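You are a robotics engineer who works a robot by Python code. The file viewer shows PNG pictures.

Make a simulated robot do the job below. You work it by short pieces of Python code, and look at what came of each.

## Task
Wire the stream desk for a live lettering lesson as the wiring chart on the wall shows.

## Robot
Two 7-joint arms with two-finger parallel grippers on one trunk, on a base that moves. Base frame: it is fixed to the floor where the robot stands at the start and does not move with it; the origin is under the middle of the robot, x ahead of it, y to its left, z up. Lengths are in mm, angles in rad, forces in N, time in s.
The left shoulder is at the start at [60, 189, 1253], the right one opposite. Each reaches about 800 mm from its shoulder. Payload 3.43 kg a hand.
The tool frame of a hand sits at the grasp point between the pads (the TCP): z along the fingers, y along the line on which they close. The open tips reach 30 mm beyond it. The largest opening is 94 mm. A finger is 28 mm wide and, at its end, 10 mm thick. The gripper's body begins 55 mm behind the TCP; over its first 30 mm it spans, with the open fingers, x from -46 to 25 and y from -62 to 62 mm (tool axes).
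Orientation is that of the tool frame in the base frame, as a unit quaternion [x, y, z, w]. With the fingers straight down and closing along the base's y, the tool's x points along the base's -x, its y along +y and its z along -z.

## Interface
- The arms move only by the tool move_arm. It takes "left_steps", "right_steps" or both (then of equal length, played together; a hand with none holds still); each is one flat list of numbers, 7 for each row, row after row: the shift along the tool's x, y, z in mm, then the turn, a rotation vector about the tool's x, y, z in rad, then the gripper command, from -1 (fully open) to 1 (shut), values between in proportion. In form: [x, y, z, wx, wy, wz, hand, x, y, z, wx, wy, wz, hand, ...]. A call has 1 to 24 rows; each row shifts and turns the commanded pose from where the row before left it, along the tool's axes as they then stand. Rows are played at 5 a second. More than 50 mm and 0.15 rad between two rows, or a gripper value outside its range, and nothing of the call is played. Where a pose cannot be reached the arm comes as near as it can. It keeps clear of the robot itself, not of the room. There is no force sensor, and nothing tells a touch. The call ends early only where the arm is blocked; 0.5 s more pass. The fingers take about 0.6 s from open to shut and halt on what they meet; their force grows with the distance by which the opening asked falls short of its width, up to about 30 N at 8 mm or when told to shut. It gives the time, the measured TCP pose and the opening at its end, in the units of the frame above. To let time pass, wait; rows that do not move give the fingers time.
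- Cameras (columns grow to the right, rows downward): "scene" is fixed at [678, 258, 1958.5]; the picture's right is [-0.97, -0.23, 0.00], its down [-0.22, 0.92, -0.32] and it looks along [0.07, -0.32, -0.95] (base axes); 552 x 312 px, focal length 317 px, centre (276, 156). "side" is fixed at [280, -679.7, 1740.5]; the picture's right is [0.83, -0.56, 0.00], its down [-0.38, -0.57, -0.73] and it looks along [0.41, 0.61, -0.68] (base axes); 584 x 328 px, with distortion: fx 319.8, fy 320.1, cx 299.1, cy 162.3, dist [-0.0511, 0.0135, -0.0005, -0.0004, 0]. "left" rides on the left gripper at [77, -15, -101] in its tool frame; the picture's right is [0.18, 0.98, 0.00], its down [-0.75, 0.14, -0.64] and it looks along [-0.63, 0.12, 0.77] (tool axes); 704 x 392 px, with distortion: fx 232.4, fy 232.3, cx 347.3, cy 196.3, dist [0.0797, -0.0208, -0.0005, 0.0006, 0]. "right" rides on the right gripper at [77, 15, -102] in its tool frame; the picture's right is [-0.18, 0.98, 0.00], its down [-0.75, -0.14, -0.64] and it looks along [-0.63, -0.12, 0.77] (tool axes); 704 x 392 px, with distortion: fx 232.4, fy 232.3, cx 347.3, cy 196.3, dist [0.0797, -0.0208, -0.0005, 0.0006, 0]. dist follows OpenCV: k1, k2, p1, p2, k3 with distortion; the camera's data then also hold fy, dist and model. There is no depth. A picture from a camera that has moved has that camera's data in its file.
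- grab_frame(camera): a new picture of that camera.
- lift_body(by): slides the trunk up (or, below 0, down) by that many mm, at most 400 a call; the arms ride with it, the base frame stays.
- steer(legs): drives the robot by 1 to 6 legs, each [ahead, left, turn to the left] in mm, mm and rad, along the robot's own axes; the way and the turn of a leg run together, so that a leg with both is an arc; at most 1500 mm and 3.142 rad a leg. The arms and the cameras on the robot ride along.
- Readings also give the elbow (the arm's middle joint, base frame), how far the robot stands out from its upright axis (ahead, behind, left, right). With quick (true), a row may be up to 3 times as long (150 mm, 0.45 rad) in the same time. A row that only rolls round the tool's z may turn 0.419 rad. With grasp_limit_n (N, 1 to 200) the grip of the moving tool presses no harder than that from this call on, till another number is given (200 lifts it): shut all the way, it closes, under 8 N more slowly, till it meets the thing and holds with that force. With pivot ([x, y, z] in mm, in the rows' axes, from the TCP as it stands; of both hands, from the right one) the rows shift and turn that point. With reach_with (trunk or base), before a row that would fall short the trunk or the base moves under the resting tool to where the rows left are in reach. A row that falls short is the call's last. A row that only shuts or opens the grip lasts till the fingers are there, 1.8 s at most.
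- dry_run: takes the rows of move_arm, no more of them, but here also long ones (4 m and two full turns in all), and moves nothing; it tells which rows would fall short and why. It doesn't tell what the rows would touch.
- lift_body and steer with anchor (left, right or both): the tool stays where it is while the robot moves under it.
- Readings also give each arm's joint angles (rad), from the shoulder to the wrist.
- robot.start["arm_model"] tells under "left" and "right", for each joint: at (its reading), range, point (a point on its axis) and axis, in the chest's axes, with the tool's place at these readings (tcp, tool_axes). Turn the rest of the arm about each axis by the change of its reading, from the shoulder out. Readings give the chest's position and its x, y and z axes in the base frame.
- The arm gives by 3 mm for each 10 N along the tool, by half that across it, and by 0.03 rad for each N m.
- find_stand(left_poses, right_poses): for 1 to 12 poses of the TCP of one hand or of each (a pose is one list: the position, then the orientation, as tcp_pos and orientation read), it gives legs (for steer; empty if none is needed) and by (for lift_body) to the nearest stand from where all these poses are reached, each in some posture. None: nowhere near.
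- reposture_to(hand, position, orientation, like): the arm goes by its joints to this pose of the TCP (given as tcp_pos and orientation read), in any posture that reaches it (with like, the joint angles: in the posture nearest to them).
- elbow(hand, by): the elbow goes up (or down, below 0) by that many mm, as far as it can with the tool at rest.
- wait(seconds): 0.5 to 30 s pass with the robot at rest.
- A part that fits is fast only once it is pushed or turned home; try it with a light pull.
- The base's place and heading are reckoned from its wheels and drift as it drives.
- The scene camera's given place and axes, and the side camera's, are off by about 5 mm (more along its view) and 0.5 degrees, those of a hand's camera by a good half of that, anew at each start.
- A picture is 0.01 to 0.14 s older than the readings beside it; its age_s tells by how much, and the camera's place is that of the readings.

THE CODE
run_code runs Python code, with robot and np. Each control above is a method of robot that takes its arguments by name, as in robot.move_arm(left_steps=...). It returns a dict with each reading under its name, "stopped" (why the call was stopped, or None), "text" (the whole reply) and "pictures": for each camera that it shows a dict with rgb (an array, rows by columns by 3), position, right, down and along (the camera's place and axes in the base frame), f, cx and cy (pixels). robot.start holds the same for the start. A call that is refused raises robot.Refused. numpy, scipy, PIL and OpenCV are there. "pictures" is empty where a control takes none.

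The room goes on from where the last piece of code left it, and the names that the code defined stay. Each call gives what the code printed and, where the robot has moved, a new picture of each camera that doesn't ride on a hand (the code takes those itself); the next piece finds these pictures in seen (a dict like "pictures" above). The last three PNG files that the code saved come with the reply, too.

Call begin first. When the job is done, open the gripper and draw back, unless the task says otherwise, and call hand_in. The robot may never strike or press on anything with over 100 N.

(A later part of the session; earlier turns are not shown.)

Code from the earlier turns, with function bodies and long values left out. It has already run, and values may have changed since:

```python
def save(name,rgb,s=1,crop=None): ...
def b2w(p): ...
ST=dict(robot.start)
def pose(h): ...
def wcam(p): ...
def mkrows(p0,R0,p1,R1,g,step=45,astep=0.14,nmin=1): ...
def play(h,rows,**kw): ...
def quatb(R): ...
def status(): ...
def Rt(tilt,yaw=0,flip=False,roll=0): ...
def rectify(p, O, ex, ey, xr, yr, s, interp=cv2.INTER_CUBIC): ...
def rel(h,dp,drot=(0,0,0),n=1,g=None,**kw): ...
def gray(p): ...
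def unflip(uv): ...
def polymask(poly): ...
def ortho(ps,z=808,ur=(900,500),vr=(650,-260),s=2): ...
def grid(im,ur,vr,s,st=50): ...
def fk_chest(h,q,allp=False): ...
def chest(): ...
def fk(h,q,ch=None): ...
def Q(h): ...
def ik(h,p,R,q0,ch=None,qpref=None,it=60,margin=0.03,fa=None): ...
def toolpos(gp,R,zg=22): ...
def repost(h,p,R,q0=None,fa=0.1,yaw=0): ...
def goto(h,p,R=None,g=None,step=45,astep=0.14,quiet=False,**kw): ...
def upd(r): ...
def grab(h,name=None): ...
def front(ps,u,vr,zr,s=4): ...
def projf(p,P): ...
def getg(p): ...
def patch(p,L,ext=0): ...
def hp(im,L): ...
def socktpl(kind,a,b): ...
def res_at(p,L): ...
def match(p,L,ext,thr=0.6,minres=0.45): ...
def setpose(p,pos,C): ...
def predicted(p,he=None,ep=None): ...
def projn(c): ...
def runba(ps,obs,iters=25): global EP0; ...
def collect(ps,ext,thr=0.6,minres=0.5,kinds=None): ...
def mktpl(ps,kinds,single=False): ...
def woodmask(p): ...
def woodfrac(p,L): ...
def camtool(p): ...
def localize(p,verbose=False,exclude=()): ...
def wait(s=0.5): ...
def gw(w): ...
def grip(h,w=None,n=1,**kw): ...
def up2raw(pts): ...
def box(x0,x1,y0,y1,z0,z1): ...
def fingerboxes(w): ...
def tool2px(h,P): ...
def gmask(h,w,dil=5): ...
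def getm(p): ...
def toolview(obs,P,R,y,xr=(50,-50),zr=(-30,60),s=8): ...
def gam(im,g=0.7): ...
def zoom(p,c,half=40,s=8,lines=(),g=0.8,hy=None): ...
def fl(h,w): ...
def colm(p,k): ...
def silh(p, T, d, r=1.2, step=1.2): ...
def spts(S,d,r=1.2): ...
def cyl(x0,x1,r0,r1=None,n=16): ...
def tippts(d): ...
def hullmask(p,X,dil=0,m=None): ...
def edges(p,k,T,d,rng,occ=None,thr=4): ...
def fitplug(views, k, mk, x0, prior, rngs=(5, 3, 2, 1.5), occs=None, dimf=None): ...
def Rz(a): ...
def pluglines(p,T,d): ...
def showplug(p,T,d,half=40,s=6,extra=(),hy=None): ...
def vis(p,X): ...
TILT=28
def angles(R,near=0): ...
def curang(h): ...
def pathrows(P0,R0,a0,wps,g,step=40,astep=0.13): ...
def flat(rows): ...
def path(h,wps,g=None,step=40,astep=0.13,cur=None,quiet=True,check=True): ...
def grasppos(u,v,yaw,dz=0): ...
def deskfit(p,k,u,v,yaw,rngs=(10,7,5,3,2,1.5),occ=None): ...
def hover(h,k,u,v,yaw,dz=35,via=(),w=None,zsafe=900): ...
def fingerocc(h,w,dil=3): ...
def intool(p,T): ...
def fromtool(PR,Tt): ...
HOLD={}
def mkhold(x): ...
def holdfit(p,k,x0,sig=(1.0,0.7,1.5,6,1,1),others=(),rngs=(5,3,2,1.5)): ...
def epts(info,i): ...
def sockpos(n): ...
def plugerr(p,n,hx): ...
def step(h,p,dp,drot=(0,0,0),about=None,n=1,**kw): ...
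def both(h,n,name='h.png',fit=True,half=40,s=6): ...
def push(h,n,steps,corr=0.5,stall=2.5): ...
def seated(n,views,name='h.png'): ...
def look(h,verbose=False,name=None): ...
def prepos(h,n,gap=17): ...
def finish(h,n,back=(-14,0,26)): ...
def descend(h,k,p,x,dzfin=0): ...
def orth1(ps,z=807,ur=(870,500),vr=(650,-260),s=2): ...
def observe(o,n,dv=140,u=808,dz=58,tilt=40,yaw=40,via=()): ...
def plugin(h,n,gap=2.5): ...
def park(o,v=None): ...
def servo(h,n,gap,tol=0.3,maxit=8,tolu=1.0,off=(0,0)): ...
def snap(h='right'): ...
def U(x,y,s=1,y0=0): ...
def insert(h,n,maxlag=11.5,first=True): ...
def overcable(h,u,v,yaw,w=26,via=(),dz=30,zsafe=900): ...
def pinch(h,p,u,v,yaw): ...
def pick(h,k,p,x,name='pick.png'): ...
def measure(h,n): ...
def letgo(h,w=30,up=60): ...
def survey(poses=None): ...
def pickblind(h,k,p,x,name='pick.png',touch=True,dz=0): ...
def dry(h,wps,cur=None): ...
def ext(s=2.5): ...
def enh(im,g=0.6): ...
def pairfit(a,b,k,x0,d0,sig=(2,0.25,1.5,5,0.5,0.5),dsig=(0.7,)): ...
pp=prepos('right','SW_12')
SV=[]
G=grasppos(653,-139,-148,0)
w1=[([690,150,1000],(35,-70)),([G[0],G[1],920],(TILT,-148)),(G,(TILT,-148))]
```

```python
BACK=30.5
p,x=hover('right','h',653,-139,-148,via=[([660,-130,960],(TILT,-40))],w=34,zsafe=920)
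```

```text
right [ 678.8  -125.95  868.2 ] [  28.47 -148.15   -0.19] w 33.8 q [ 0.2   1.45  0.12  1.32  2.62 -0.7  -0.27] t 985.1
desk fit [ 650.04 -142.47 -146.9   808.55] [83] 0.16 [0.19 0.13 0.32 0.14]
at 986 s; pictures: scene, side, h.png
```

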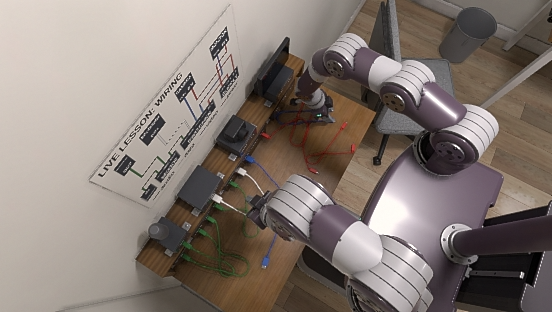

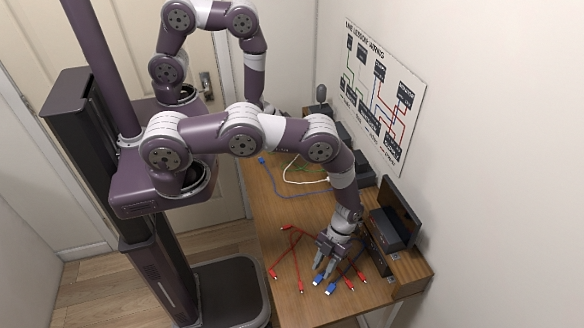

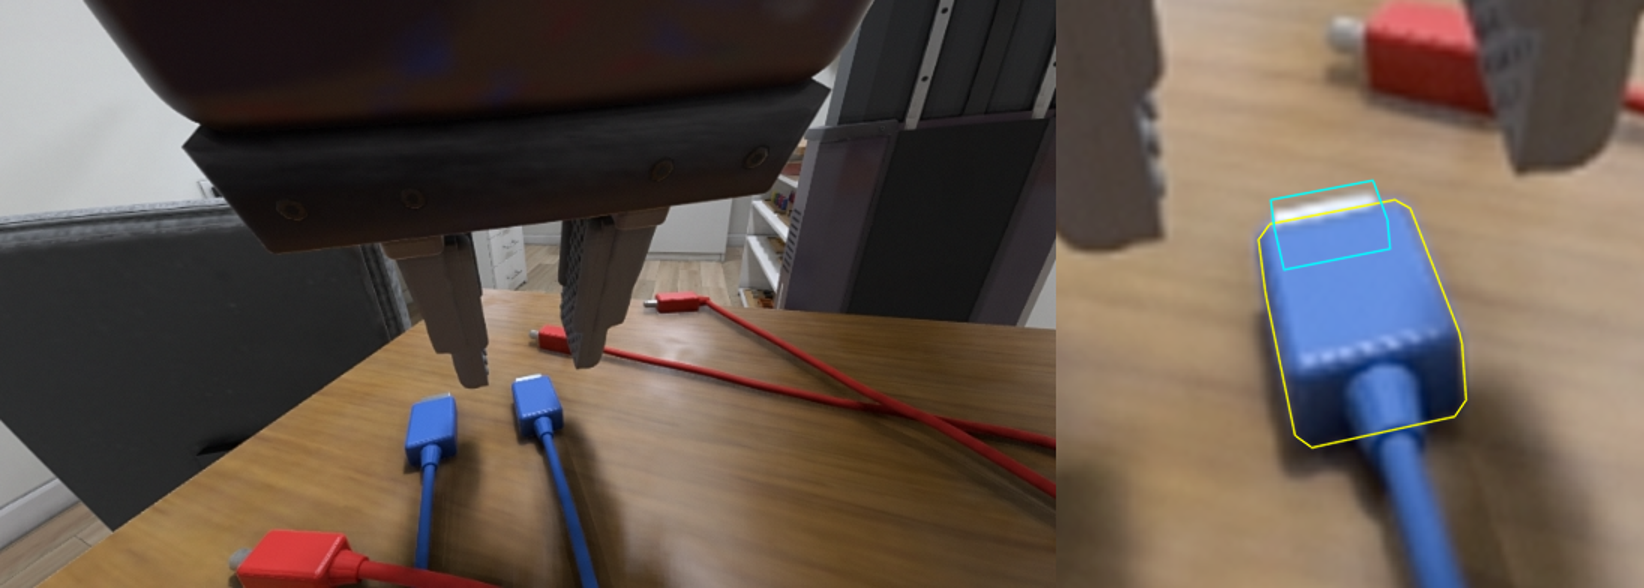

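```python
pick('right','h',p,x)
path('right',[([660,-138,860],(TILT,-147)),([620,-165,900],(TILT,-140)),([590,-190,950],(TILT,-130))],step=12,quiet=False); wait(); ext(); save('c.png',snap('right'),1.5)
```

```text
desk fit [ 649.   -144.15 -146.93  808.48] [82] 0.21 [0.24 0.16 0.31 0.14]
to go (along, left, up) [ 0.67  0.94 -4.21]
reading vs touch -0.1
desk fit [ 649.37 -142.75 -147.24  808.53] [73] 0.2 [0.26 0.17 0.34 0.14]
left over [1.62 0.64 1.  ] yaw -0.6
reading vs touch -0.4
desk fit [ 648.54 -144.77 -146.72  808.52] [73] 0.22 [0.27 0.18 0.35 0.15]
left over [0.6  0.53 1.  ] yaw 0.3
closed 19.0 hold [ 31.2    0.85 -24.95   0.     0.     0.  ]
right [ 592.64 -189.76  950.1 ] [  28.01 -130.11    0.08] w 19.0 q [ 0.39  0.97  0.43  1.76  1.86 -0.48  0.03] t 994.6
at 995 s; pictures: scene, side, pick.png, b.png, c.png
```

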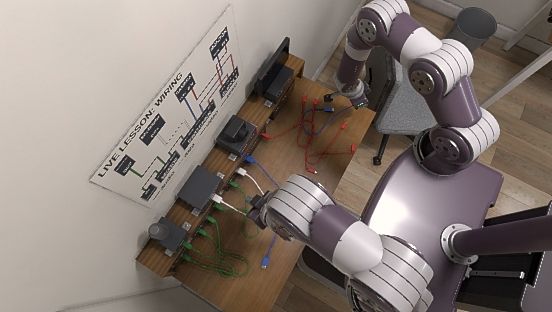

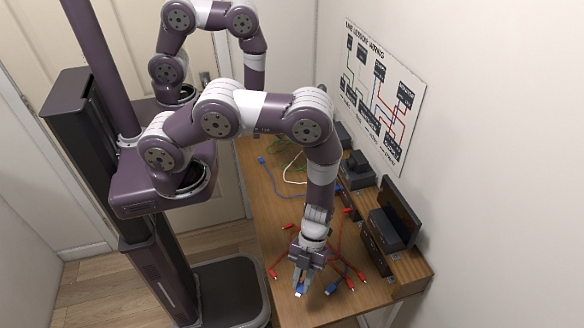

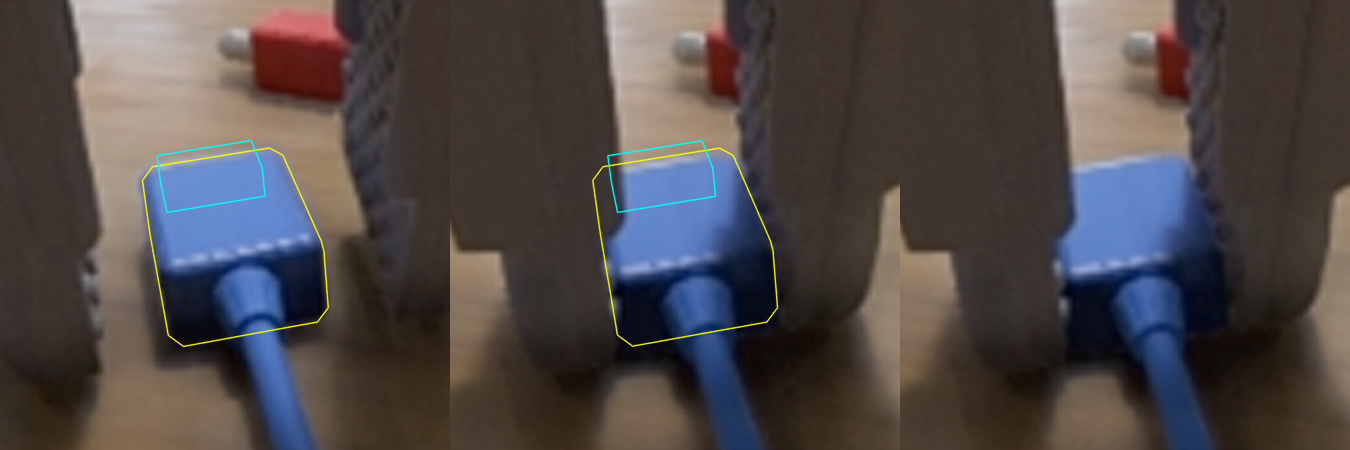

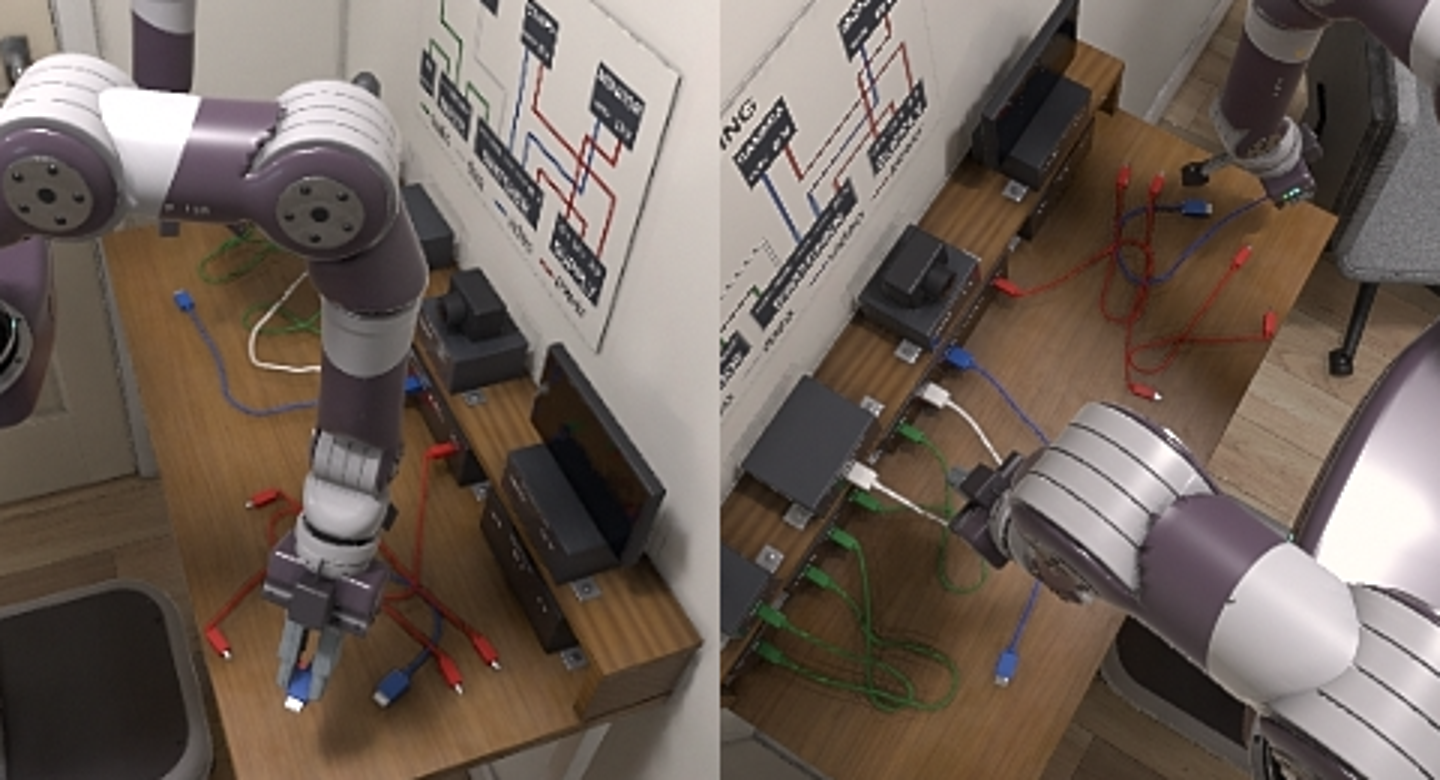

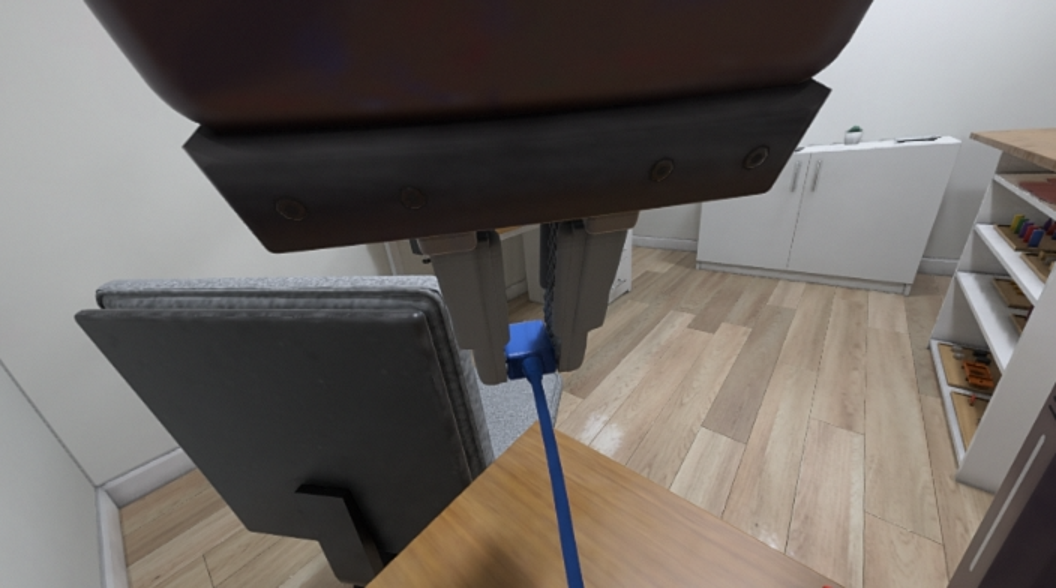

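```python
path('left',[([700,230,980],(35,-50)),([700,110,930],(35,-85))],g=-1.,quiet=False); wait()
L=look('left'); save('c.png',L['rgb'][::-1,::-1],2.3)
```

```text
left [698.11 113.26 930.6 ] [ 34.73 -84.75   0.29] w 94.0 q [-0.44  1.02  0.6   1.37 -1.27 -0.54  0.26] t 997.8
at 998 s; pictures: scene, side, c.png
```

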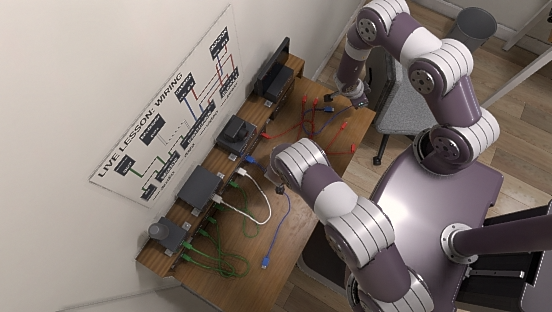

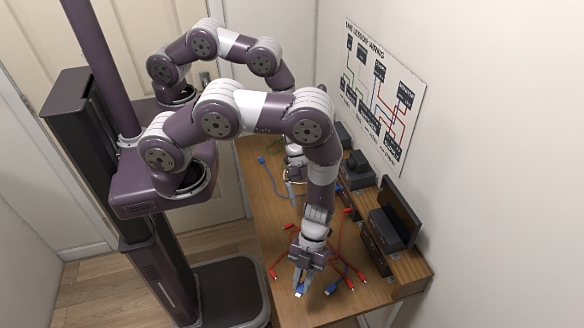

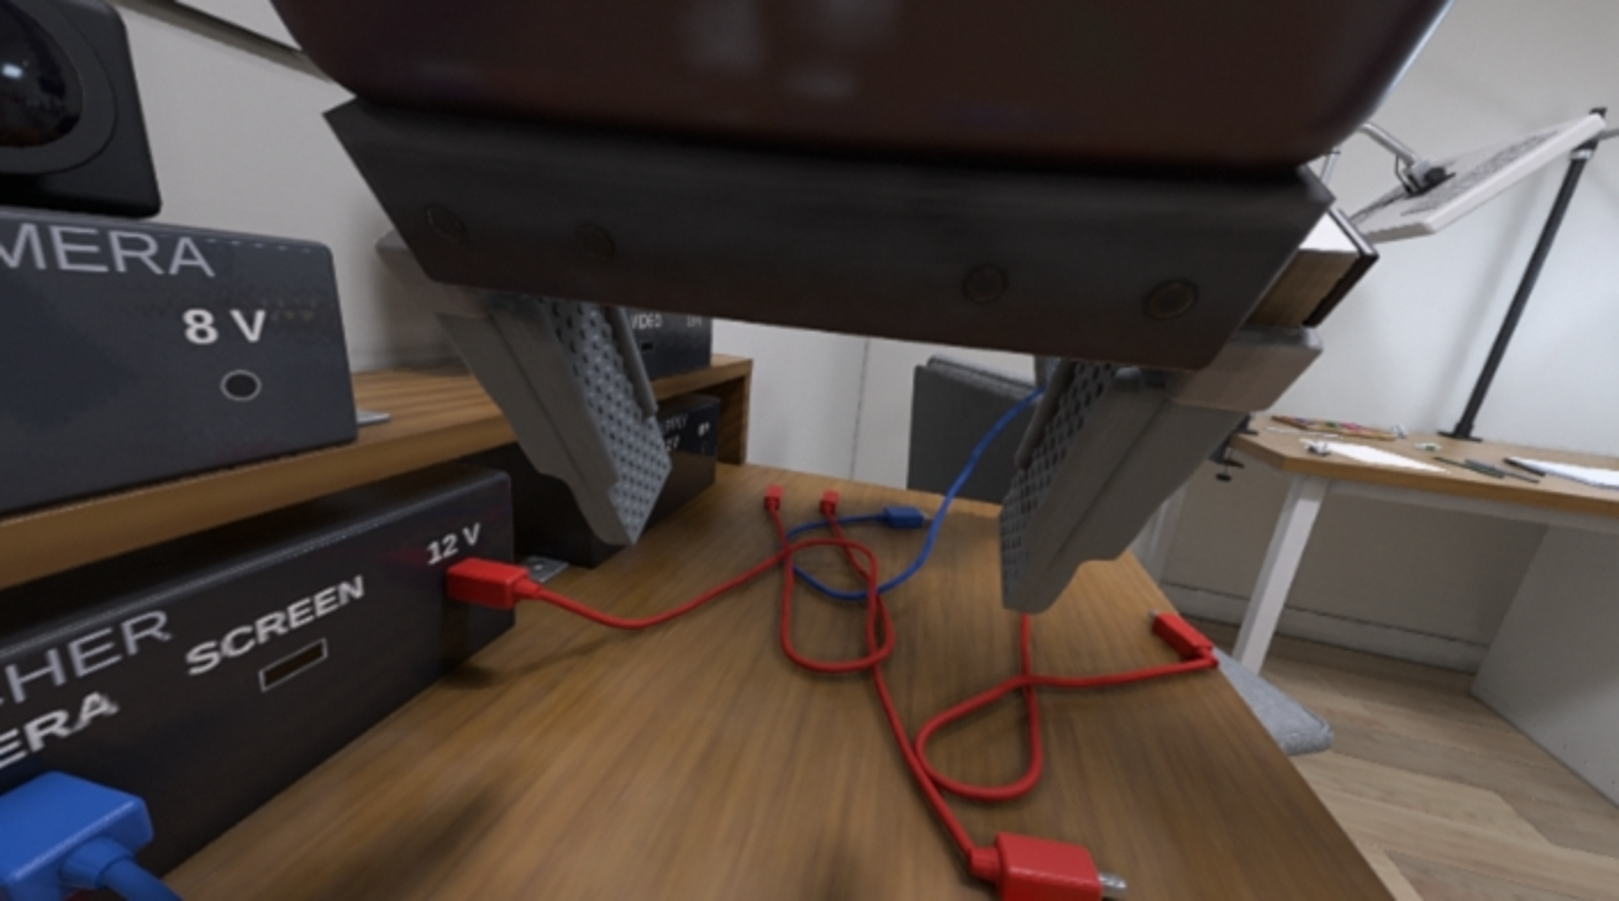

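```python
def lv(name='c.png',box=(250,150,560,392),s=4):
    L=look('left'); im=L['rgb'][::-1,::-1]; return im[box[1]:box[3],box[0]:box[2]]
ims=[]
for w_ in [([560,-225,1000],(TILT,-125)),([555,-240,1060],(32,-115))]:
    path('right',[w_],step=10); wait(); ims.append(lv())
save('c.png',np.hstack(ims),2.8); ext()
```

```text
at 1003 s; pictures: scene, side, c.png, b.png
```

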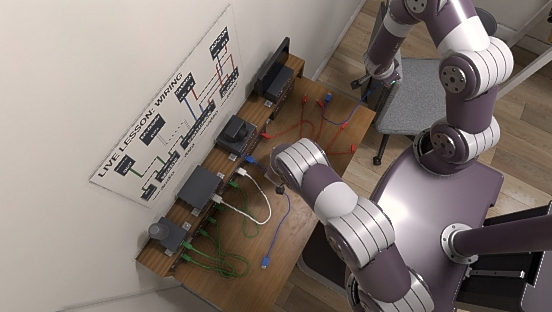

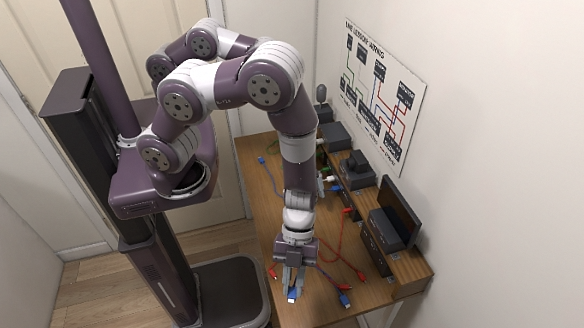

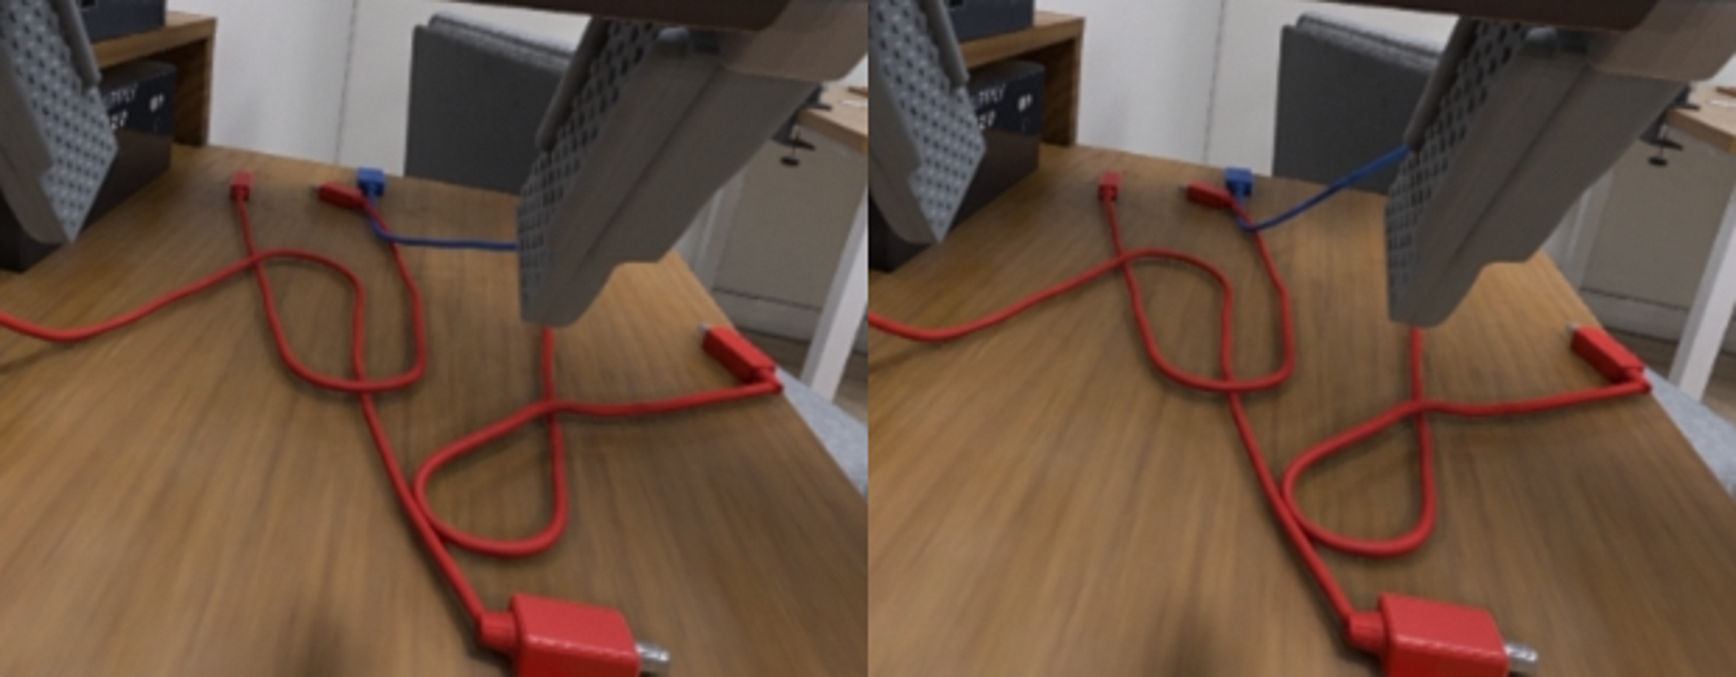

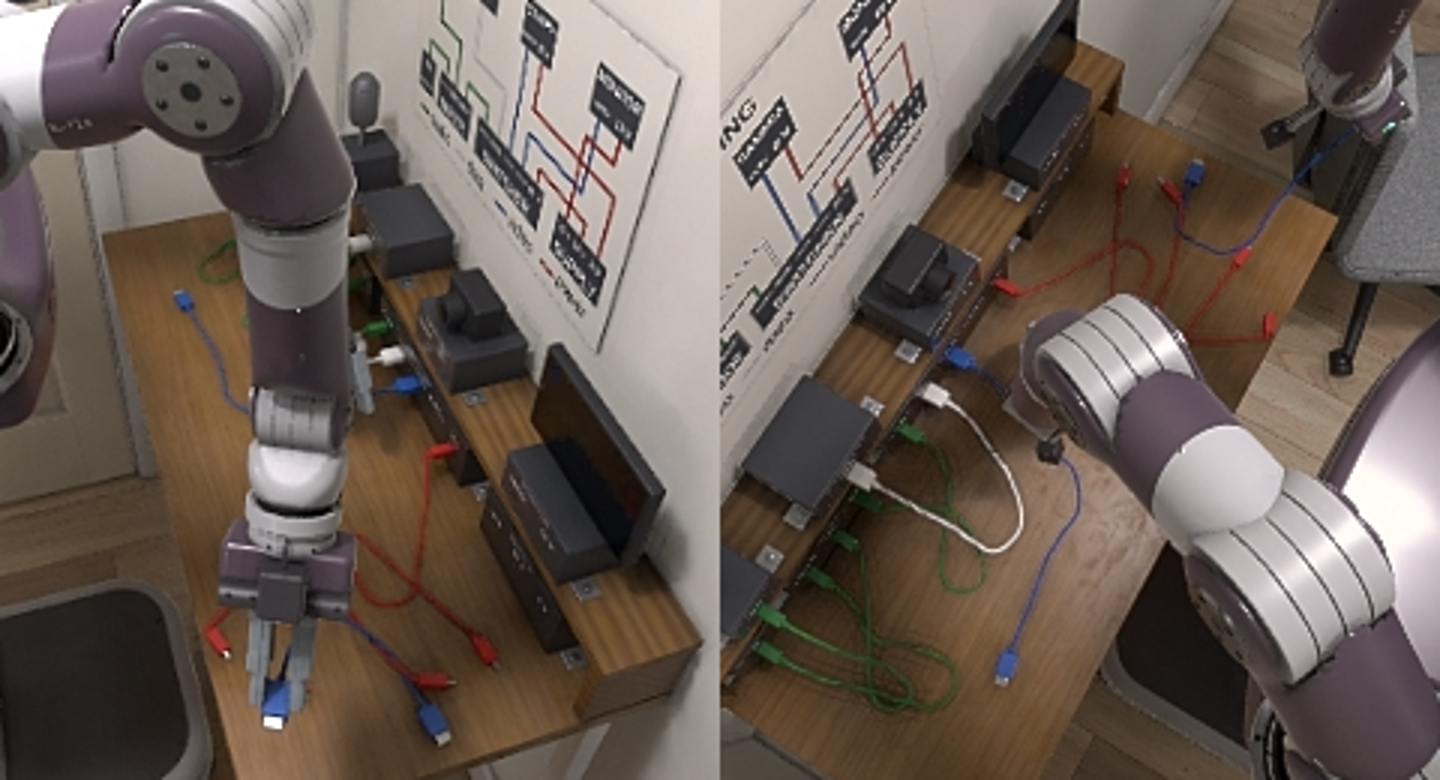

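```python
wps=[([640,-220,1100],(38,-100)),([720,-200,1150],(45,-85)),([765,-200,1200],(52,-70))]
print(dry('right',wps))
ims=[]
for w_ in wps:
    path('right',[w_],step=12); wait(); ims.append(lv(box=(250,130,460,300)))
save('c.png',np.hstack(ims),2.8); ext()
```

```text
ok
at 1012 s; pictures: scene, side, c.png, b.png
```

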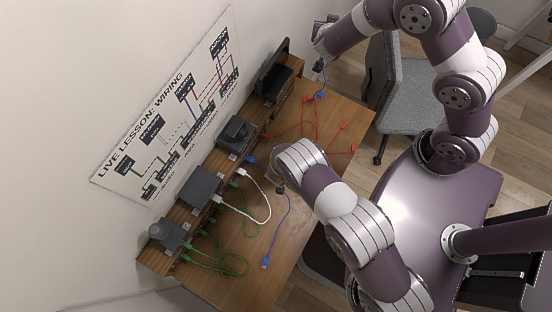

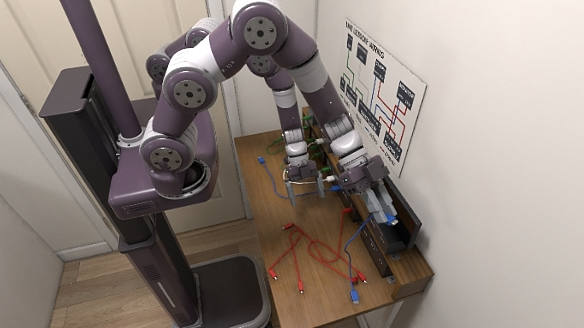

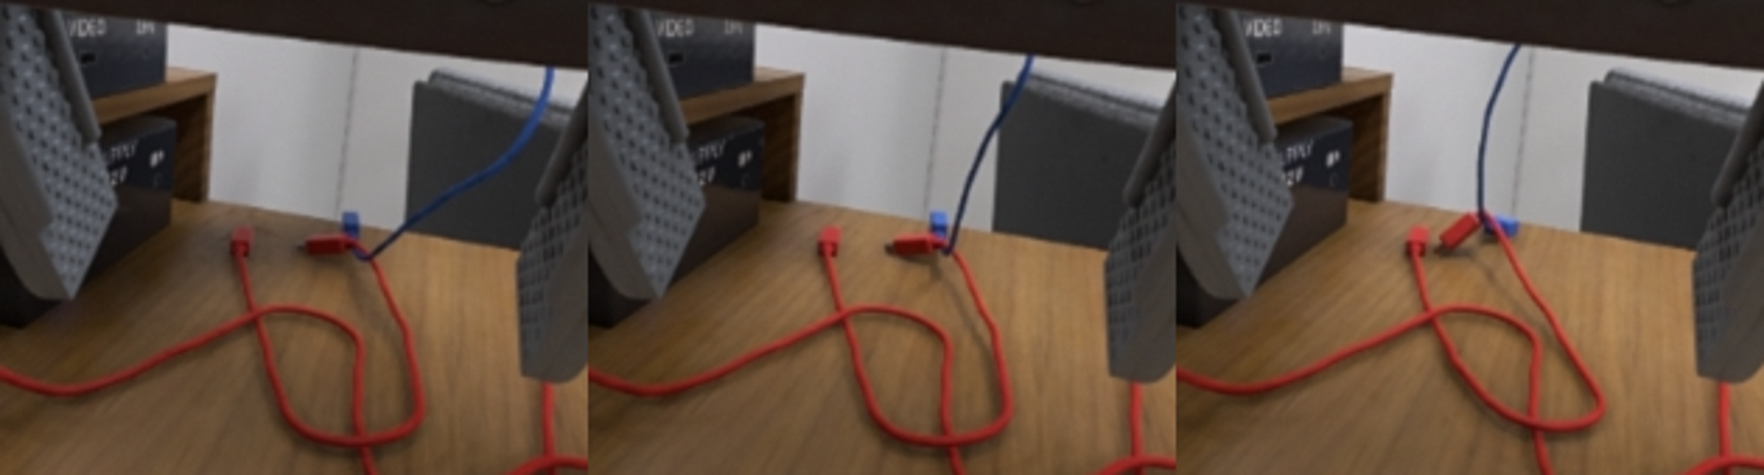

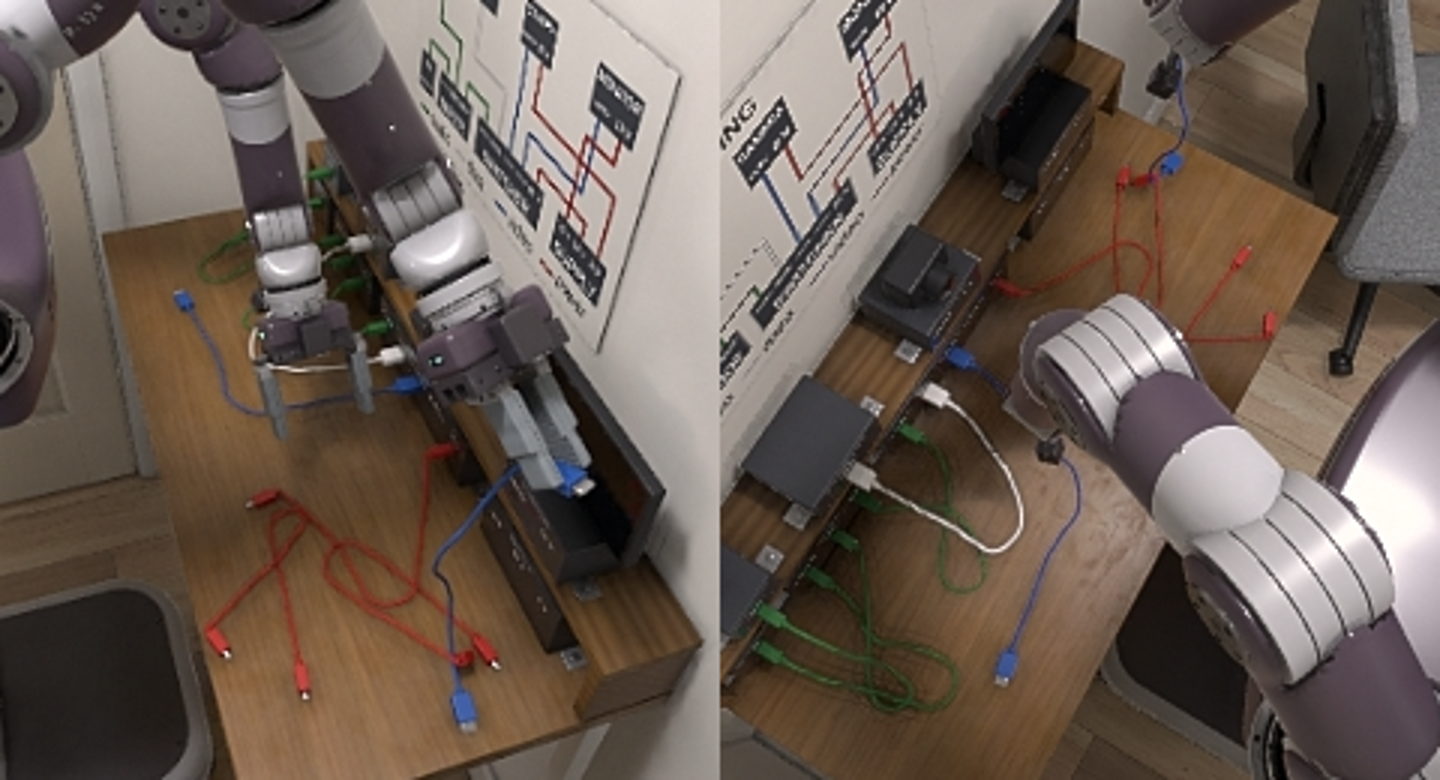

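```python
wps=[([770,-165,1225],(55,-60)),([770,-140,1250],(58,-50)),([770,-140,1285],(62,-45))]
print(dry('right',wps))
ims=[]
for w_ in wps:
    path('right',[w_],step=8); wait(); ims.append(lv(box=(250,130,460,300)))
save('c.png',np.hstack(ims),2.8); ext()
```

```text
ok
at 1018 s; pictures: scene, side, c.png, b.png
```

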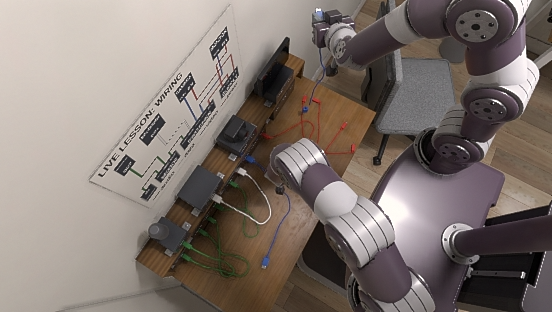

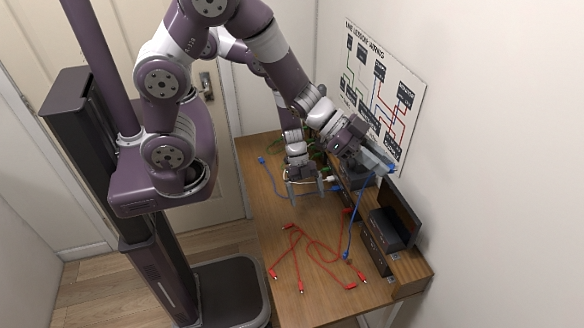

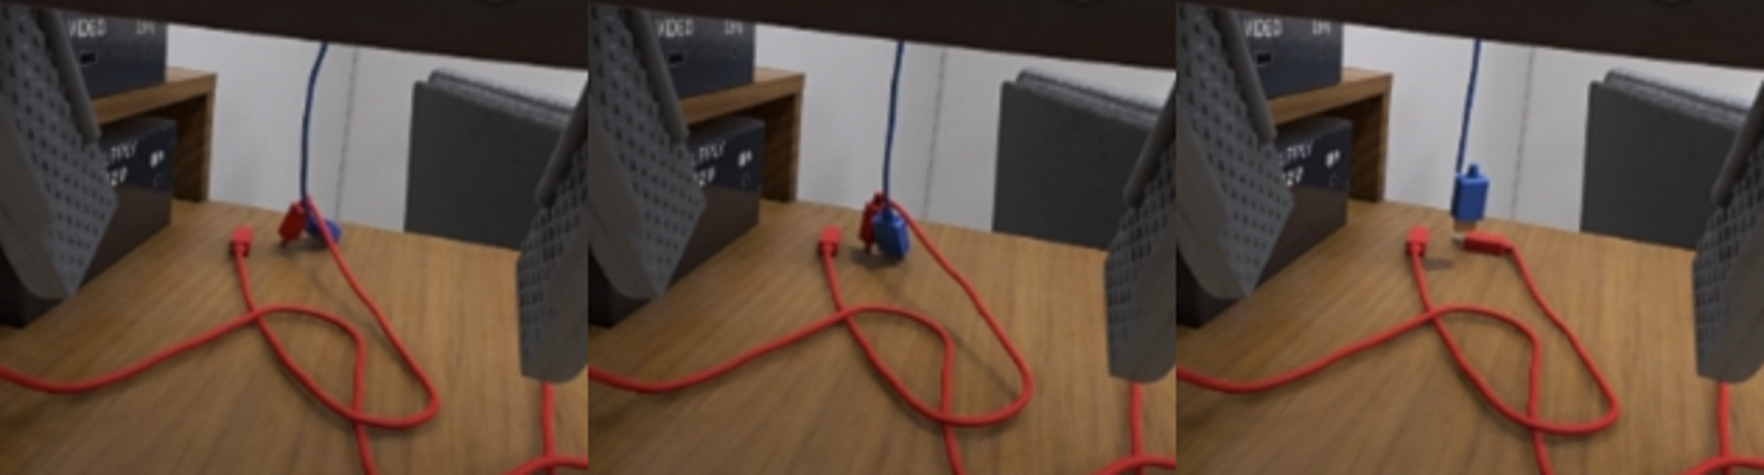

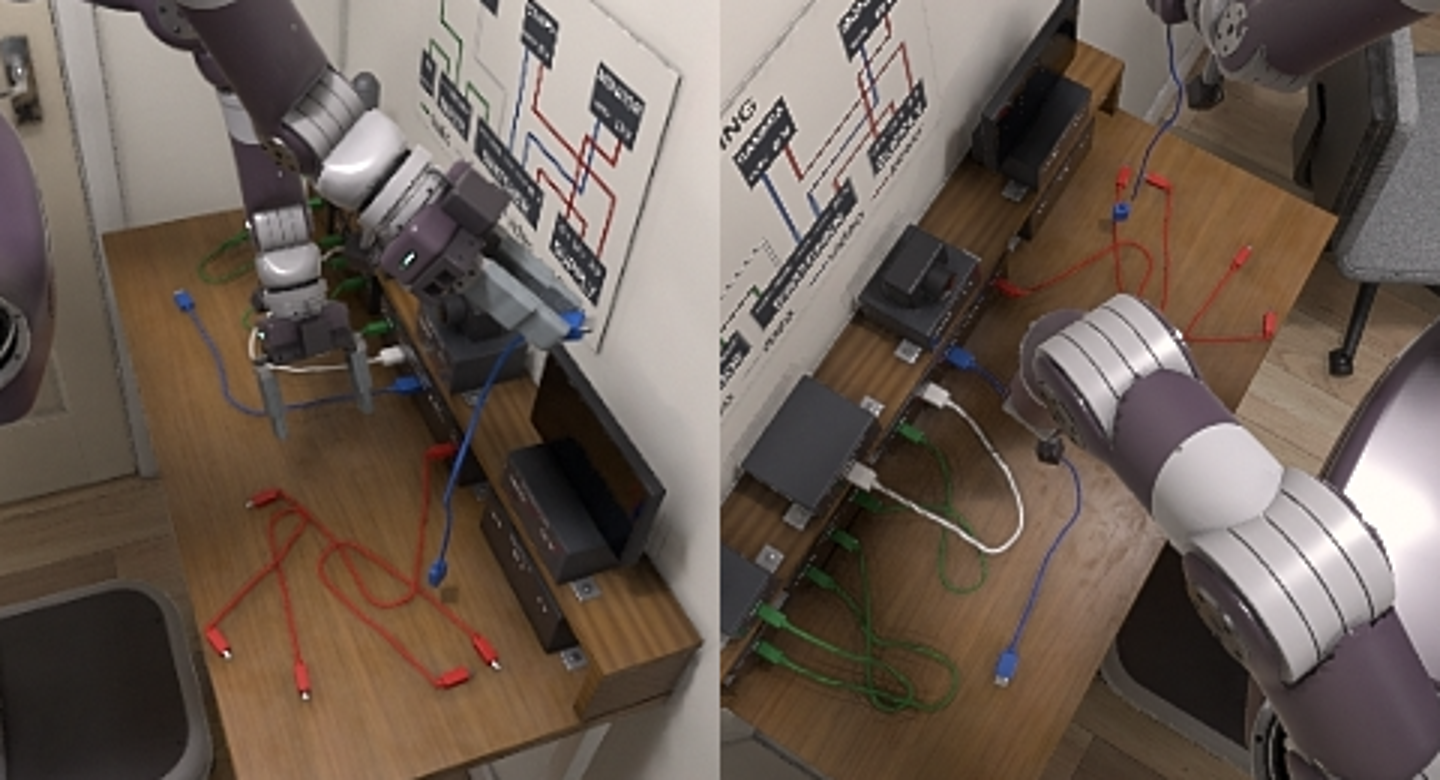

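```python
path('left',[([690,200,1000],(35,-60)),([700,400,1020],(35,-30)),([700,570,1000],(35,-15))],quiet=False)
print(b2w(ST['left_elbow']))
wp=[([760,-50,1300],(65,0)),([730,100,1305],(68,45)),([660,250,1300],(68,80)),([570,400,1290],(62,100))]
print(dry('right',wp))
wp2=[([565,410,1265],(60,100)),([565,370,1235],(58,100)),([568,320,1190],(54,95)),([590,240,1100],(45,70)),([660,170,1000],(35,35)),([740,130,915],(TILT,5)),(prepos('right','SW_SCR'),(TILT,0))]
print(dry('right',wp+wp2))
```

```text
left [704.18 569.66 998.7 ] [ 35.1  -15.17  -0.28] w 94.0 q [ 0.73  0.68  0.74  1.63 -1.13 -0.56  0.16] t 1025.9
[ 543.15  559.22 1433.5 ]
ok
ok
at 1026 s; pictures: scene, side
```

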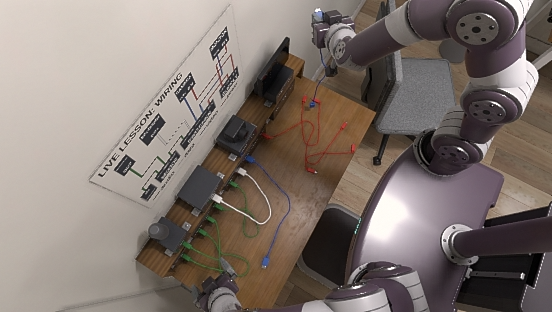

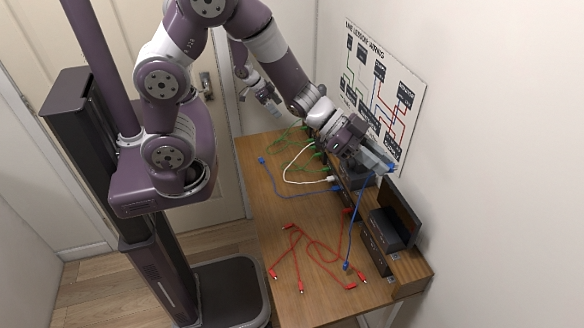

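```python
wp=[([760,-50,1300],(65,0)),([730,100,1305],(68,45)),([660,250,1300],(68,80)),([575,375,1290],(62,105))]
path('right',wp,step=22,quiet=False); wait(1.5)
A=grab('scene');B=grab('side')
save('a.png',A['rgb'],2.5); save('b.png',B['rgb'],2.5); save('c.png',snap('right'),1.5)
```

```text
right [ 570.9   371.81 1288.5 ] [ 61.58 105.12   0.04] w 19.0 q [-0.61  0.28  0.23  2.07 -1.57 -0.97  0.66] t 1036.9
at 1040 s; pictures: scene, side, a.png, b.png, c.png
```

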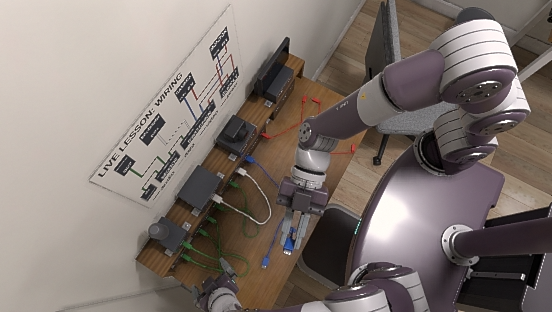

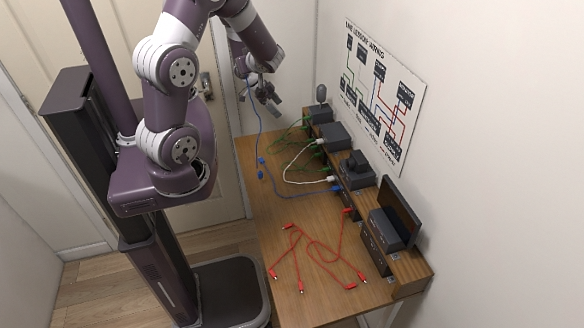

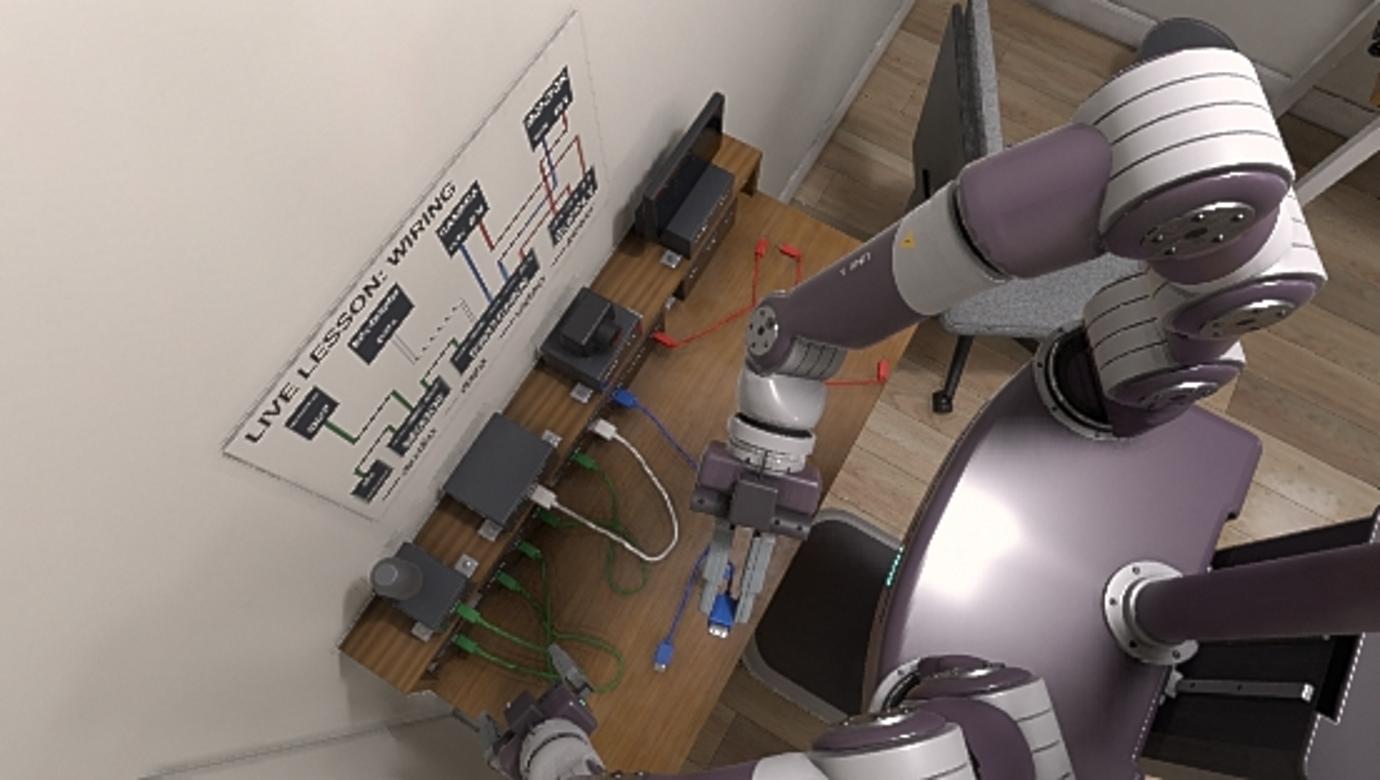

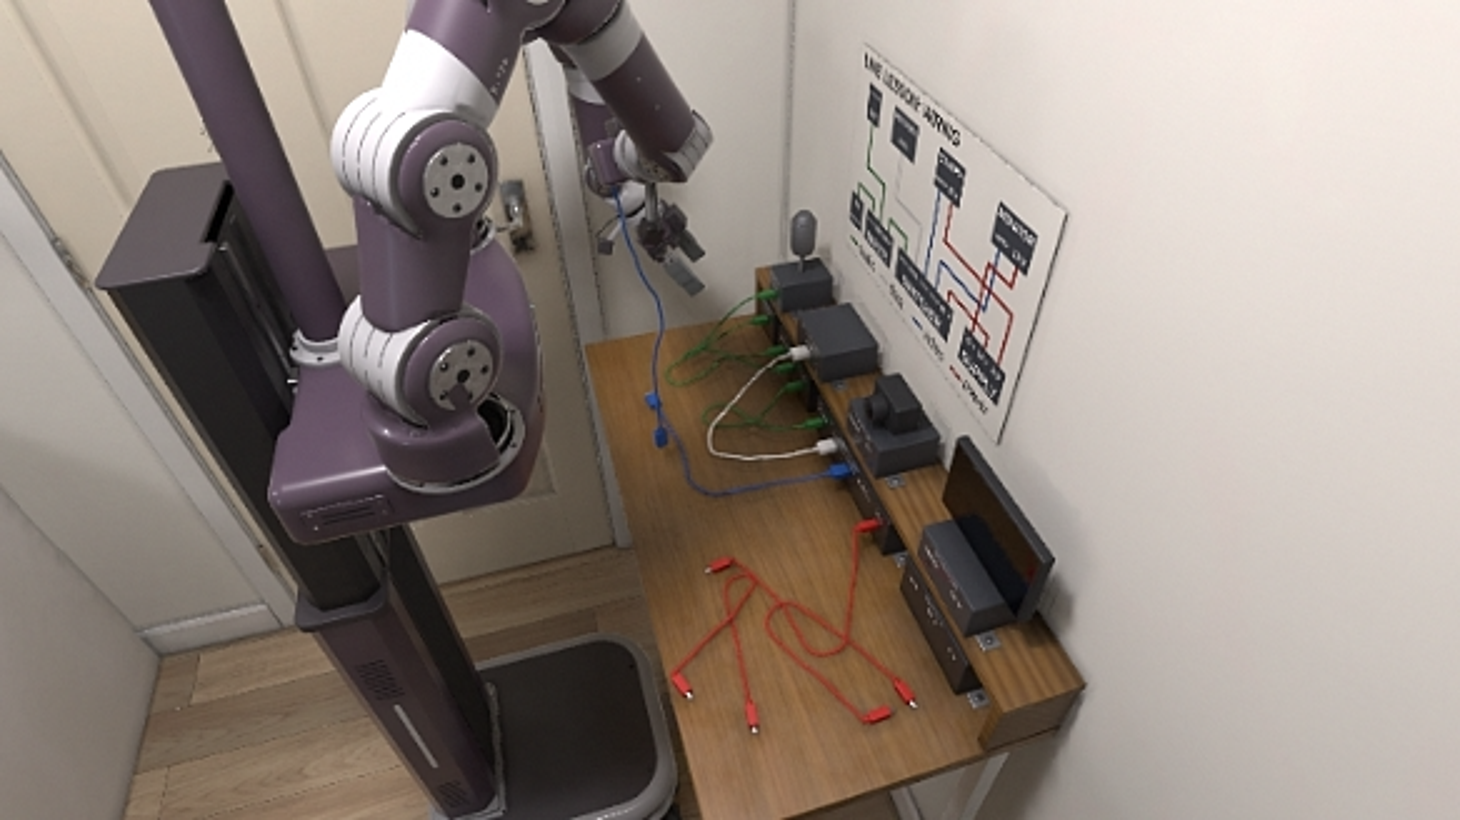

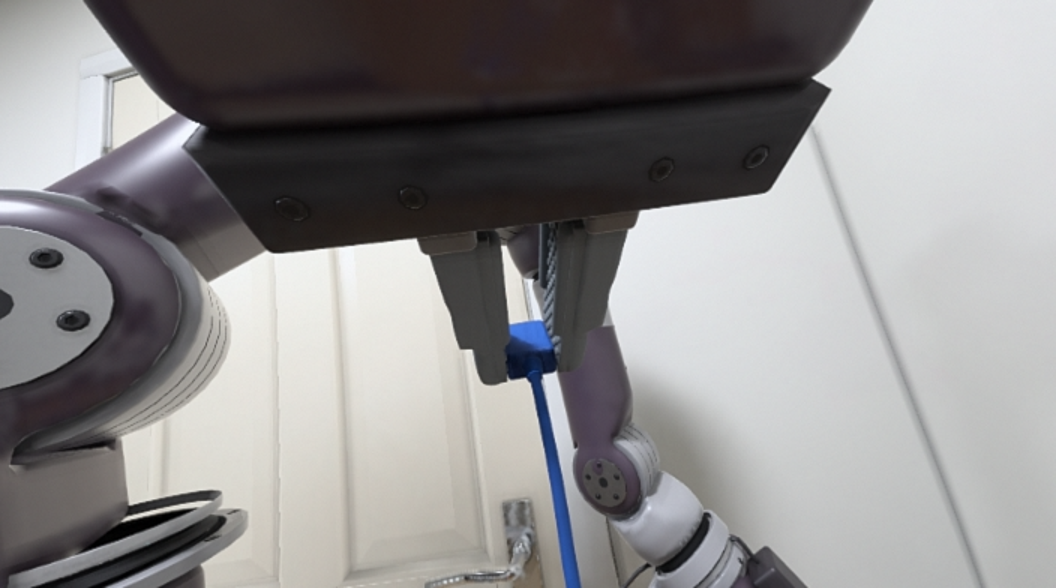

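```python
pp=prepos('right','SW_SCR'); print(pp)
wp2=[([568,400,1275],(61,105)),([565,385,1250],(60,105)),([565,345,1225],(57,102)),([568,290,1170],(52,90)),([590,220,1085],(44,65)),([660,160,990],(34,30)),([740,130,910],(TILT,5)),(pp,(TILT,0))]
print(dry('right',wp2))
path('right',wp2[:4],step=12,quiet=False); wait(); ext()
```

```text
[795.12 120.85 868.94]
ok
right [ 568.31  286.91 1168.7 ] [52.14 90.17  0.04] w 19.0 q [-0.49  0.28  0.53  2.23 -1.15 -0.86  0.13] t 1047.7
at 1048 s; pictures: scene, side, b.png
```

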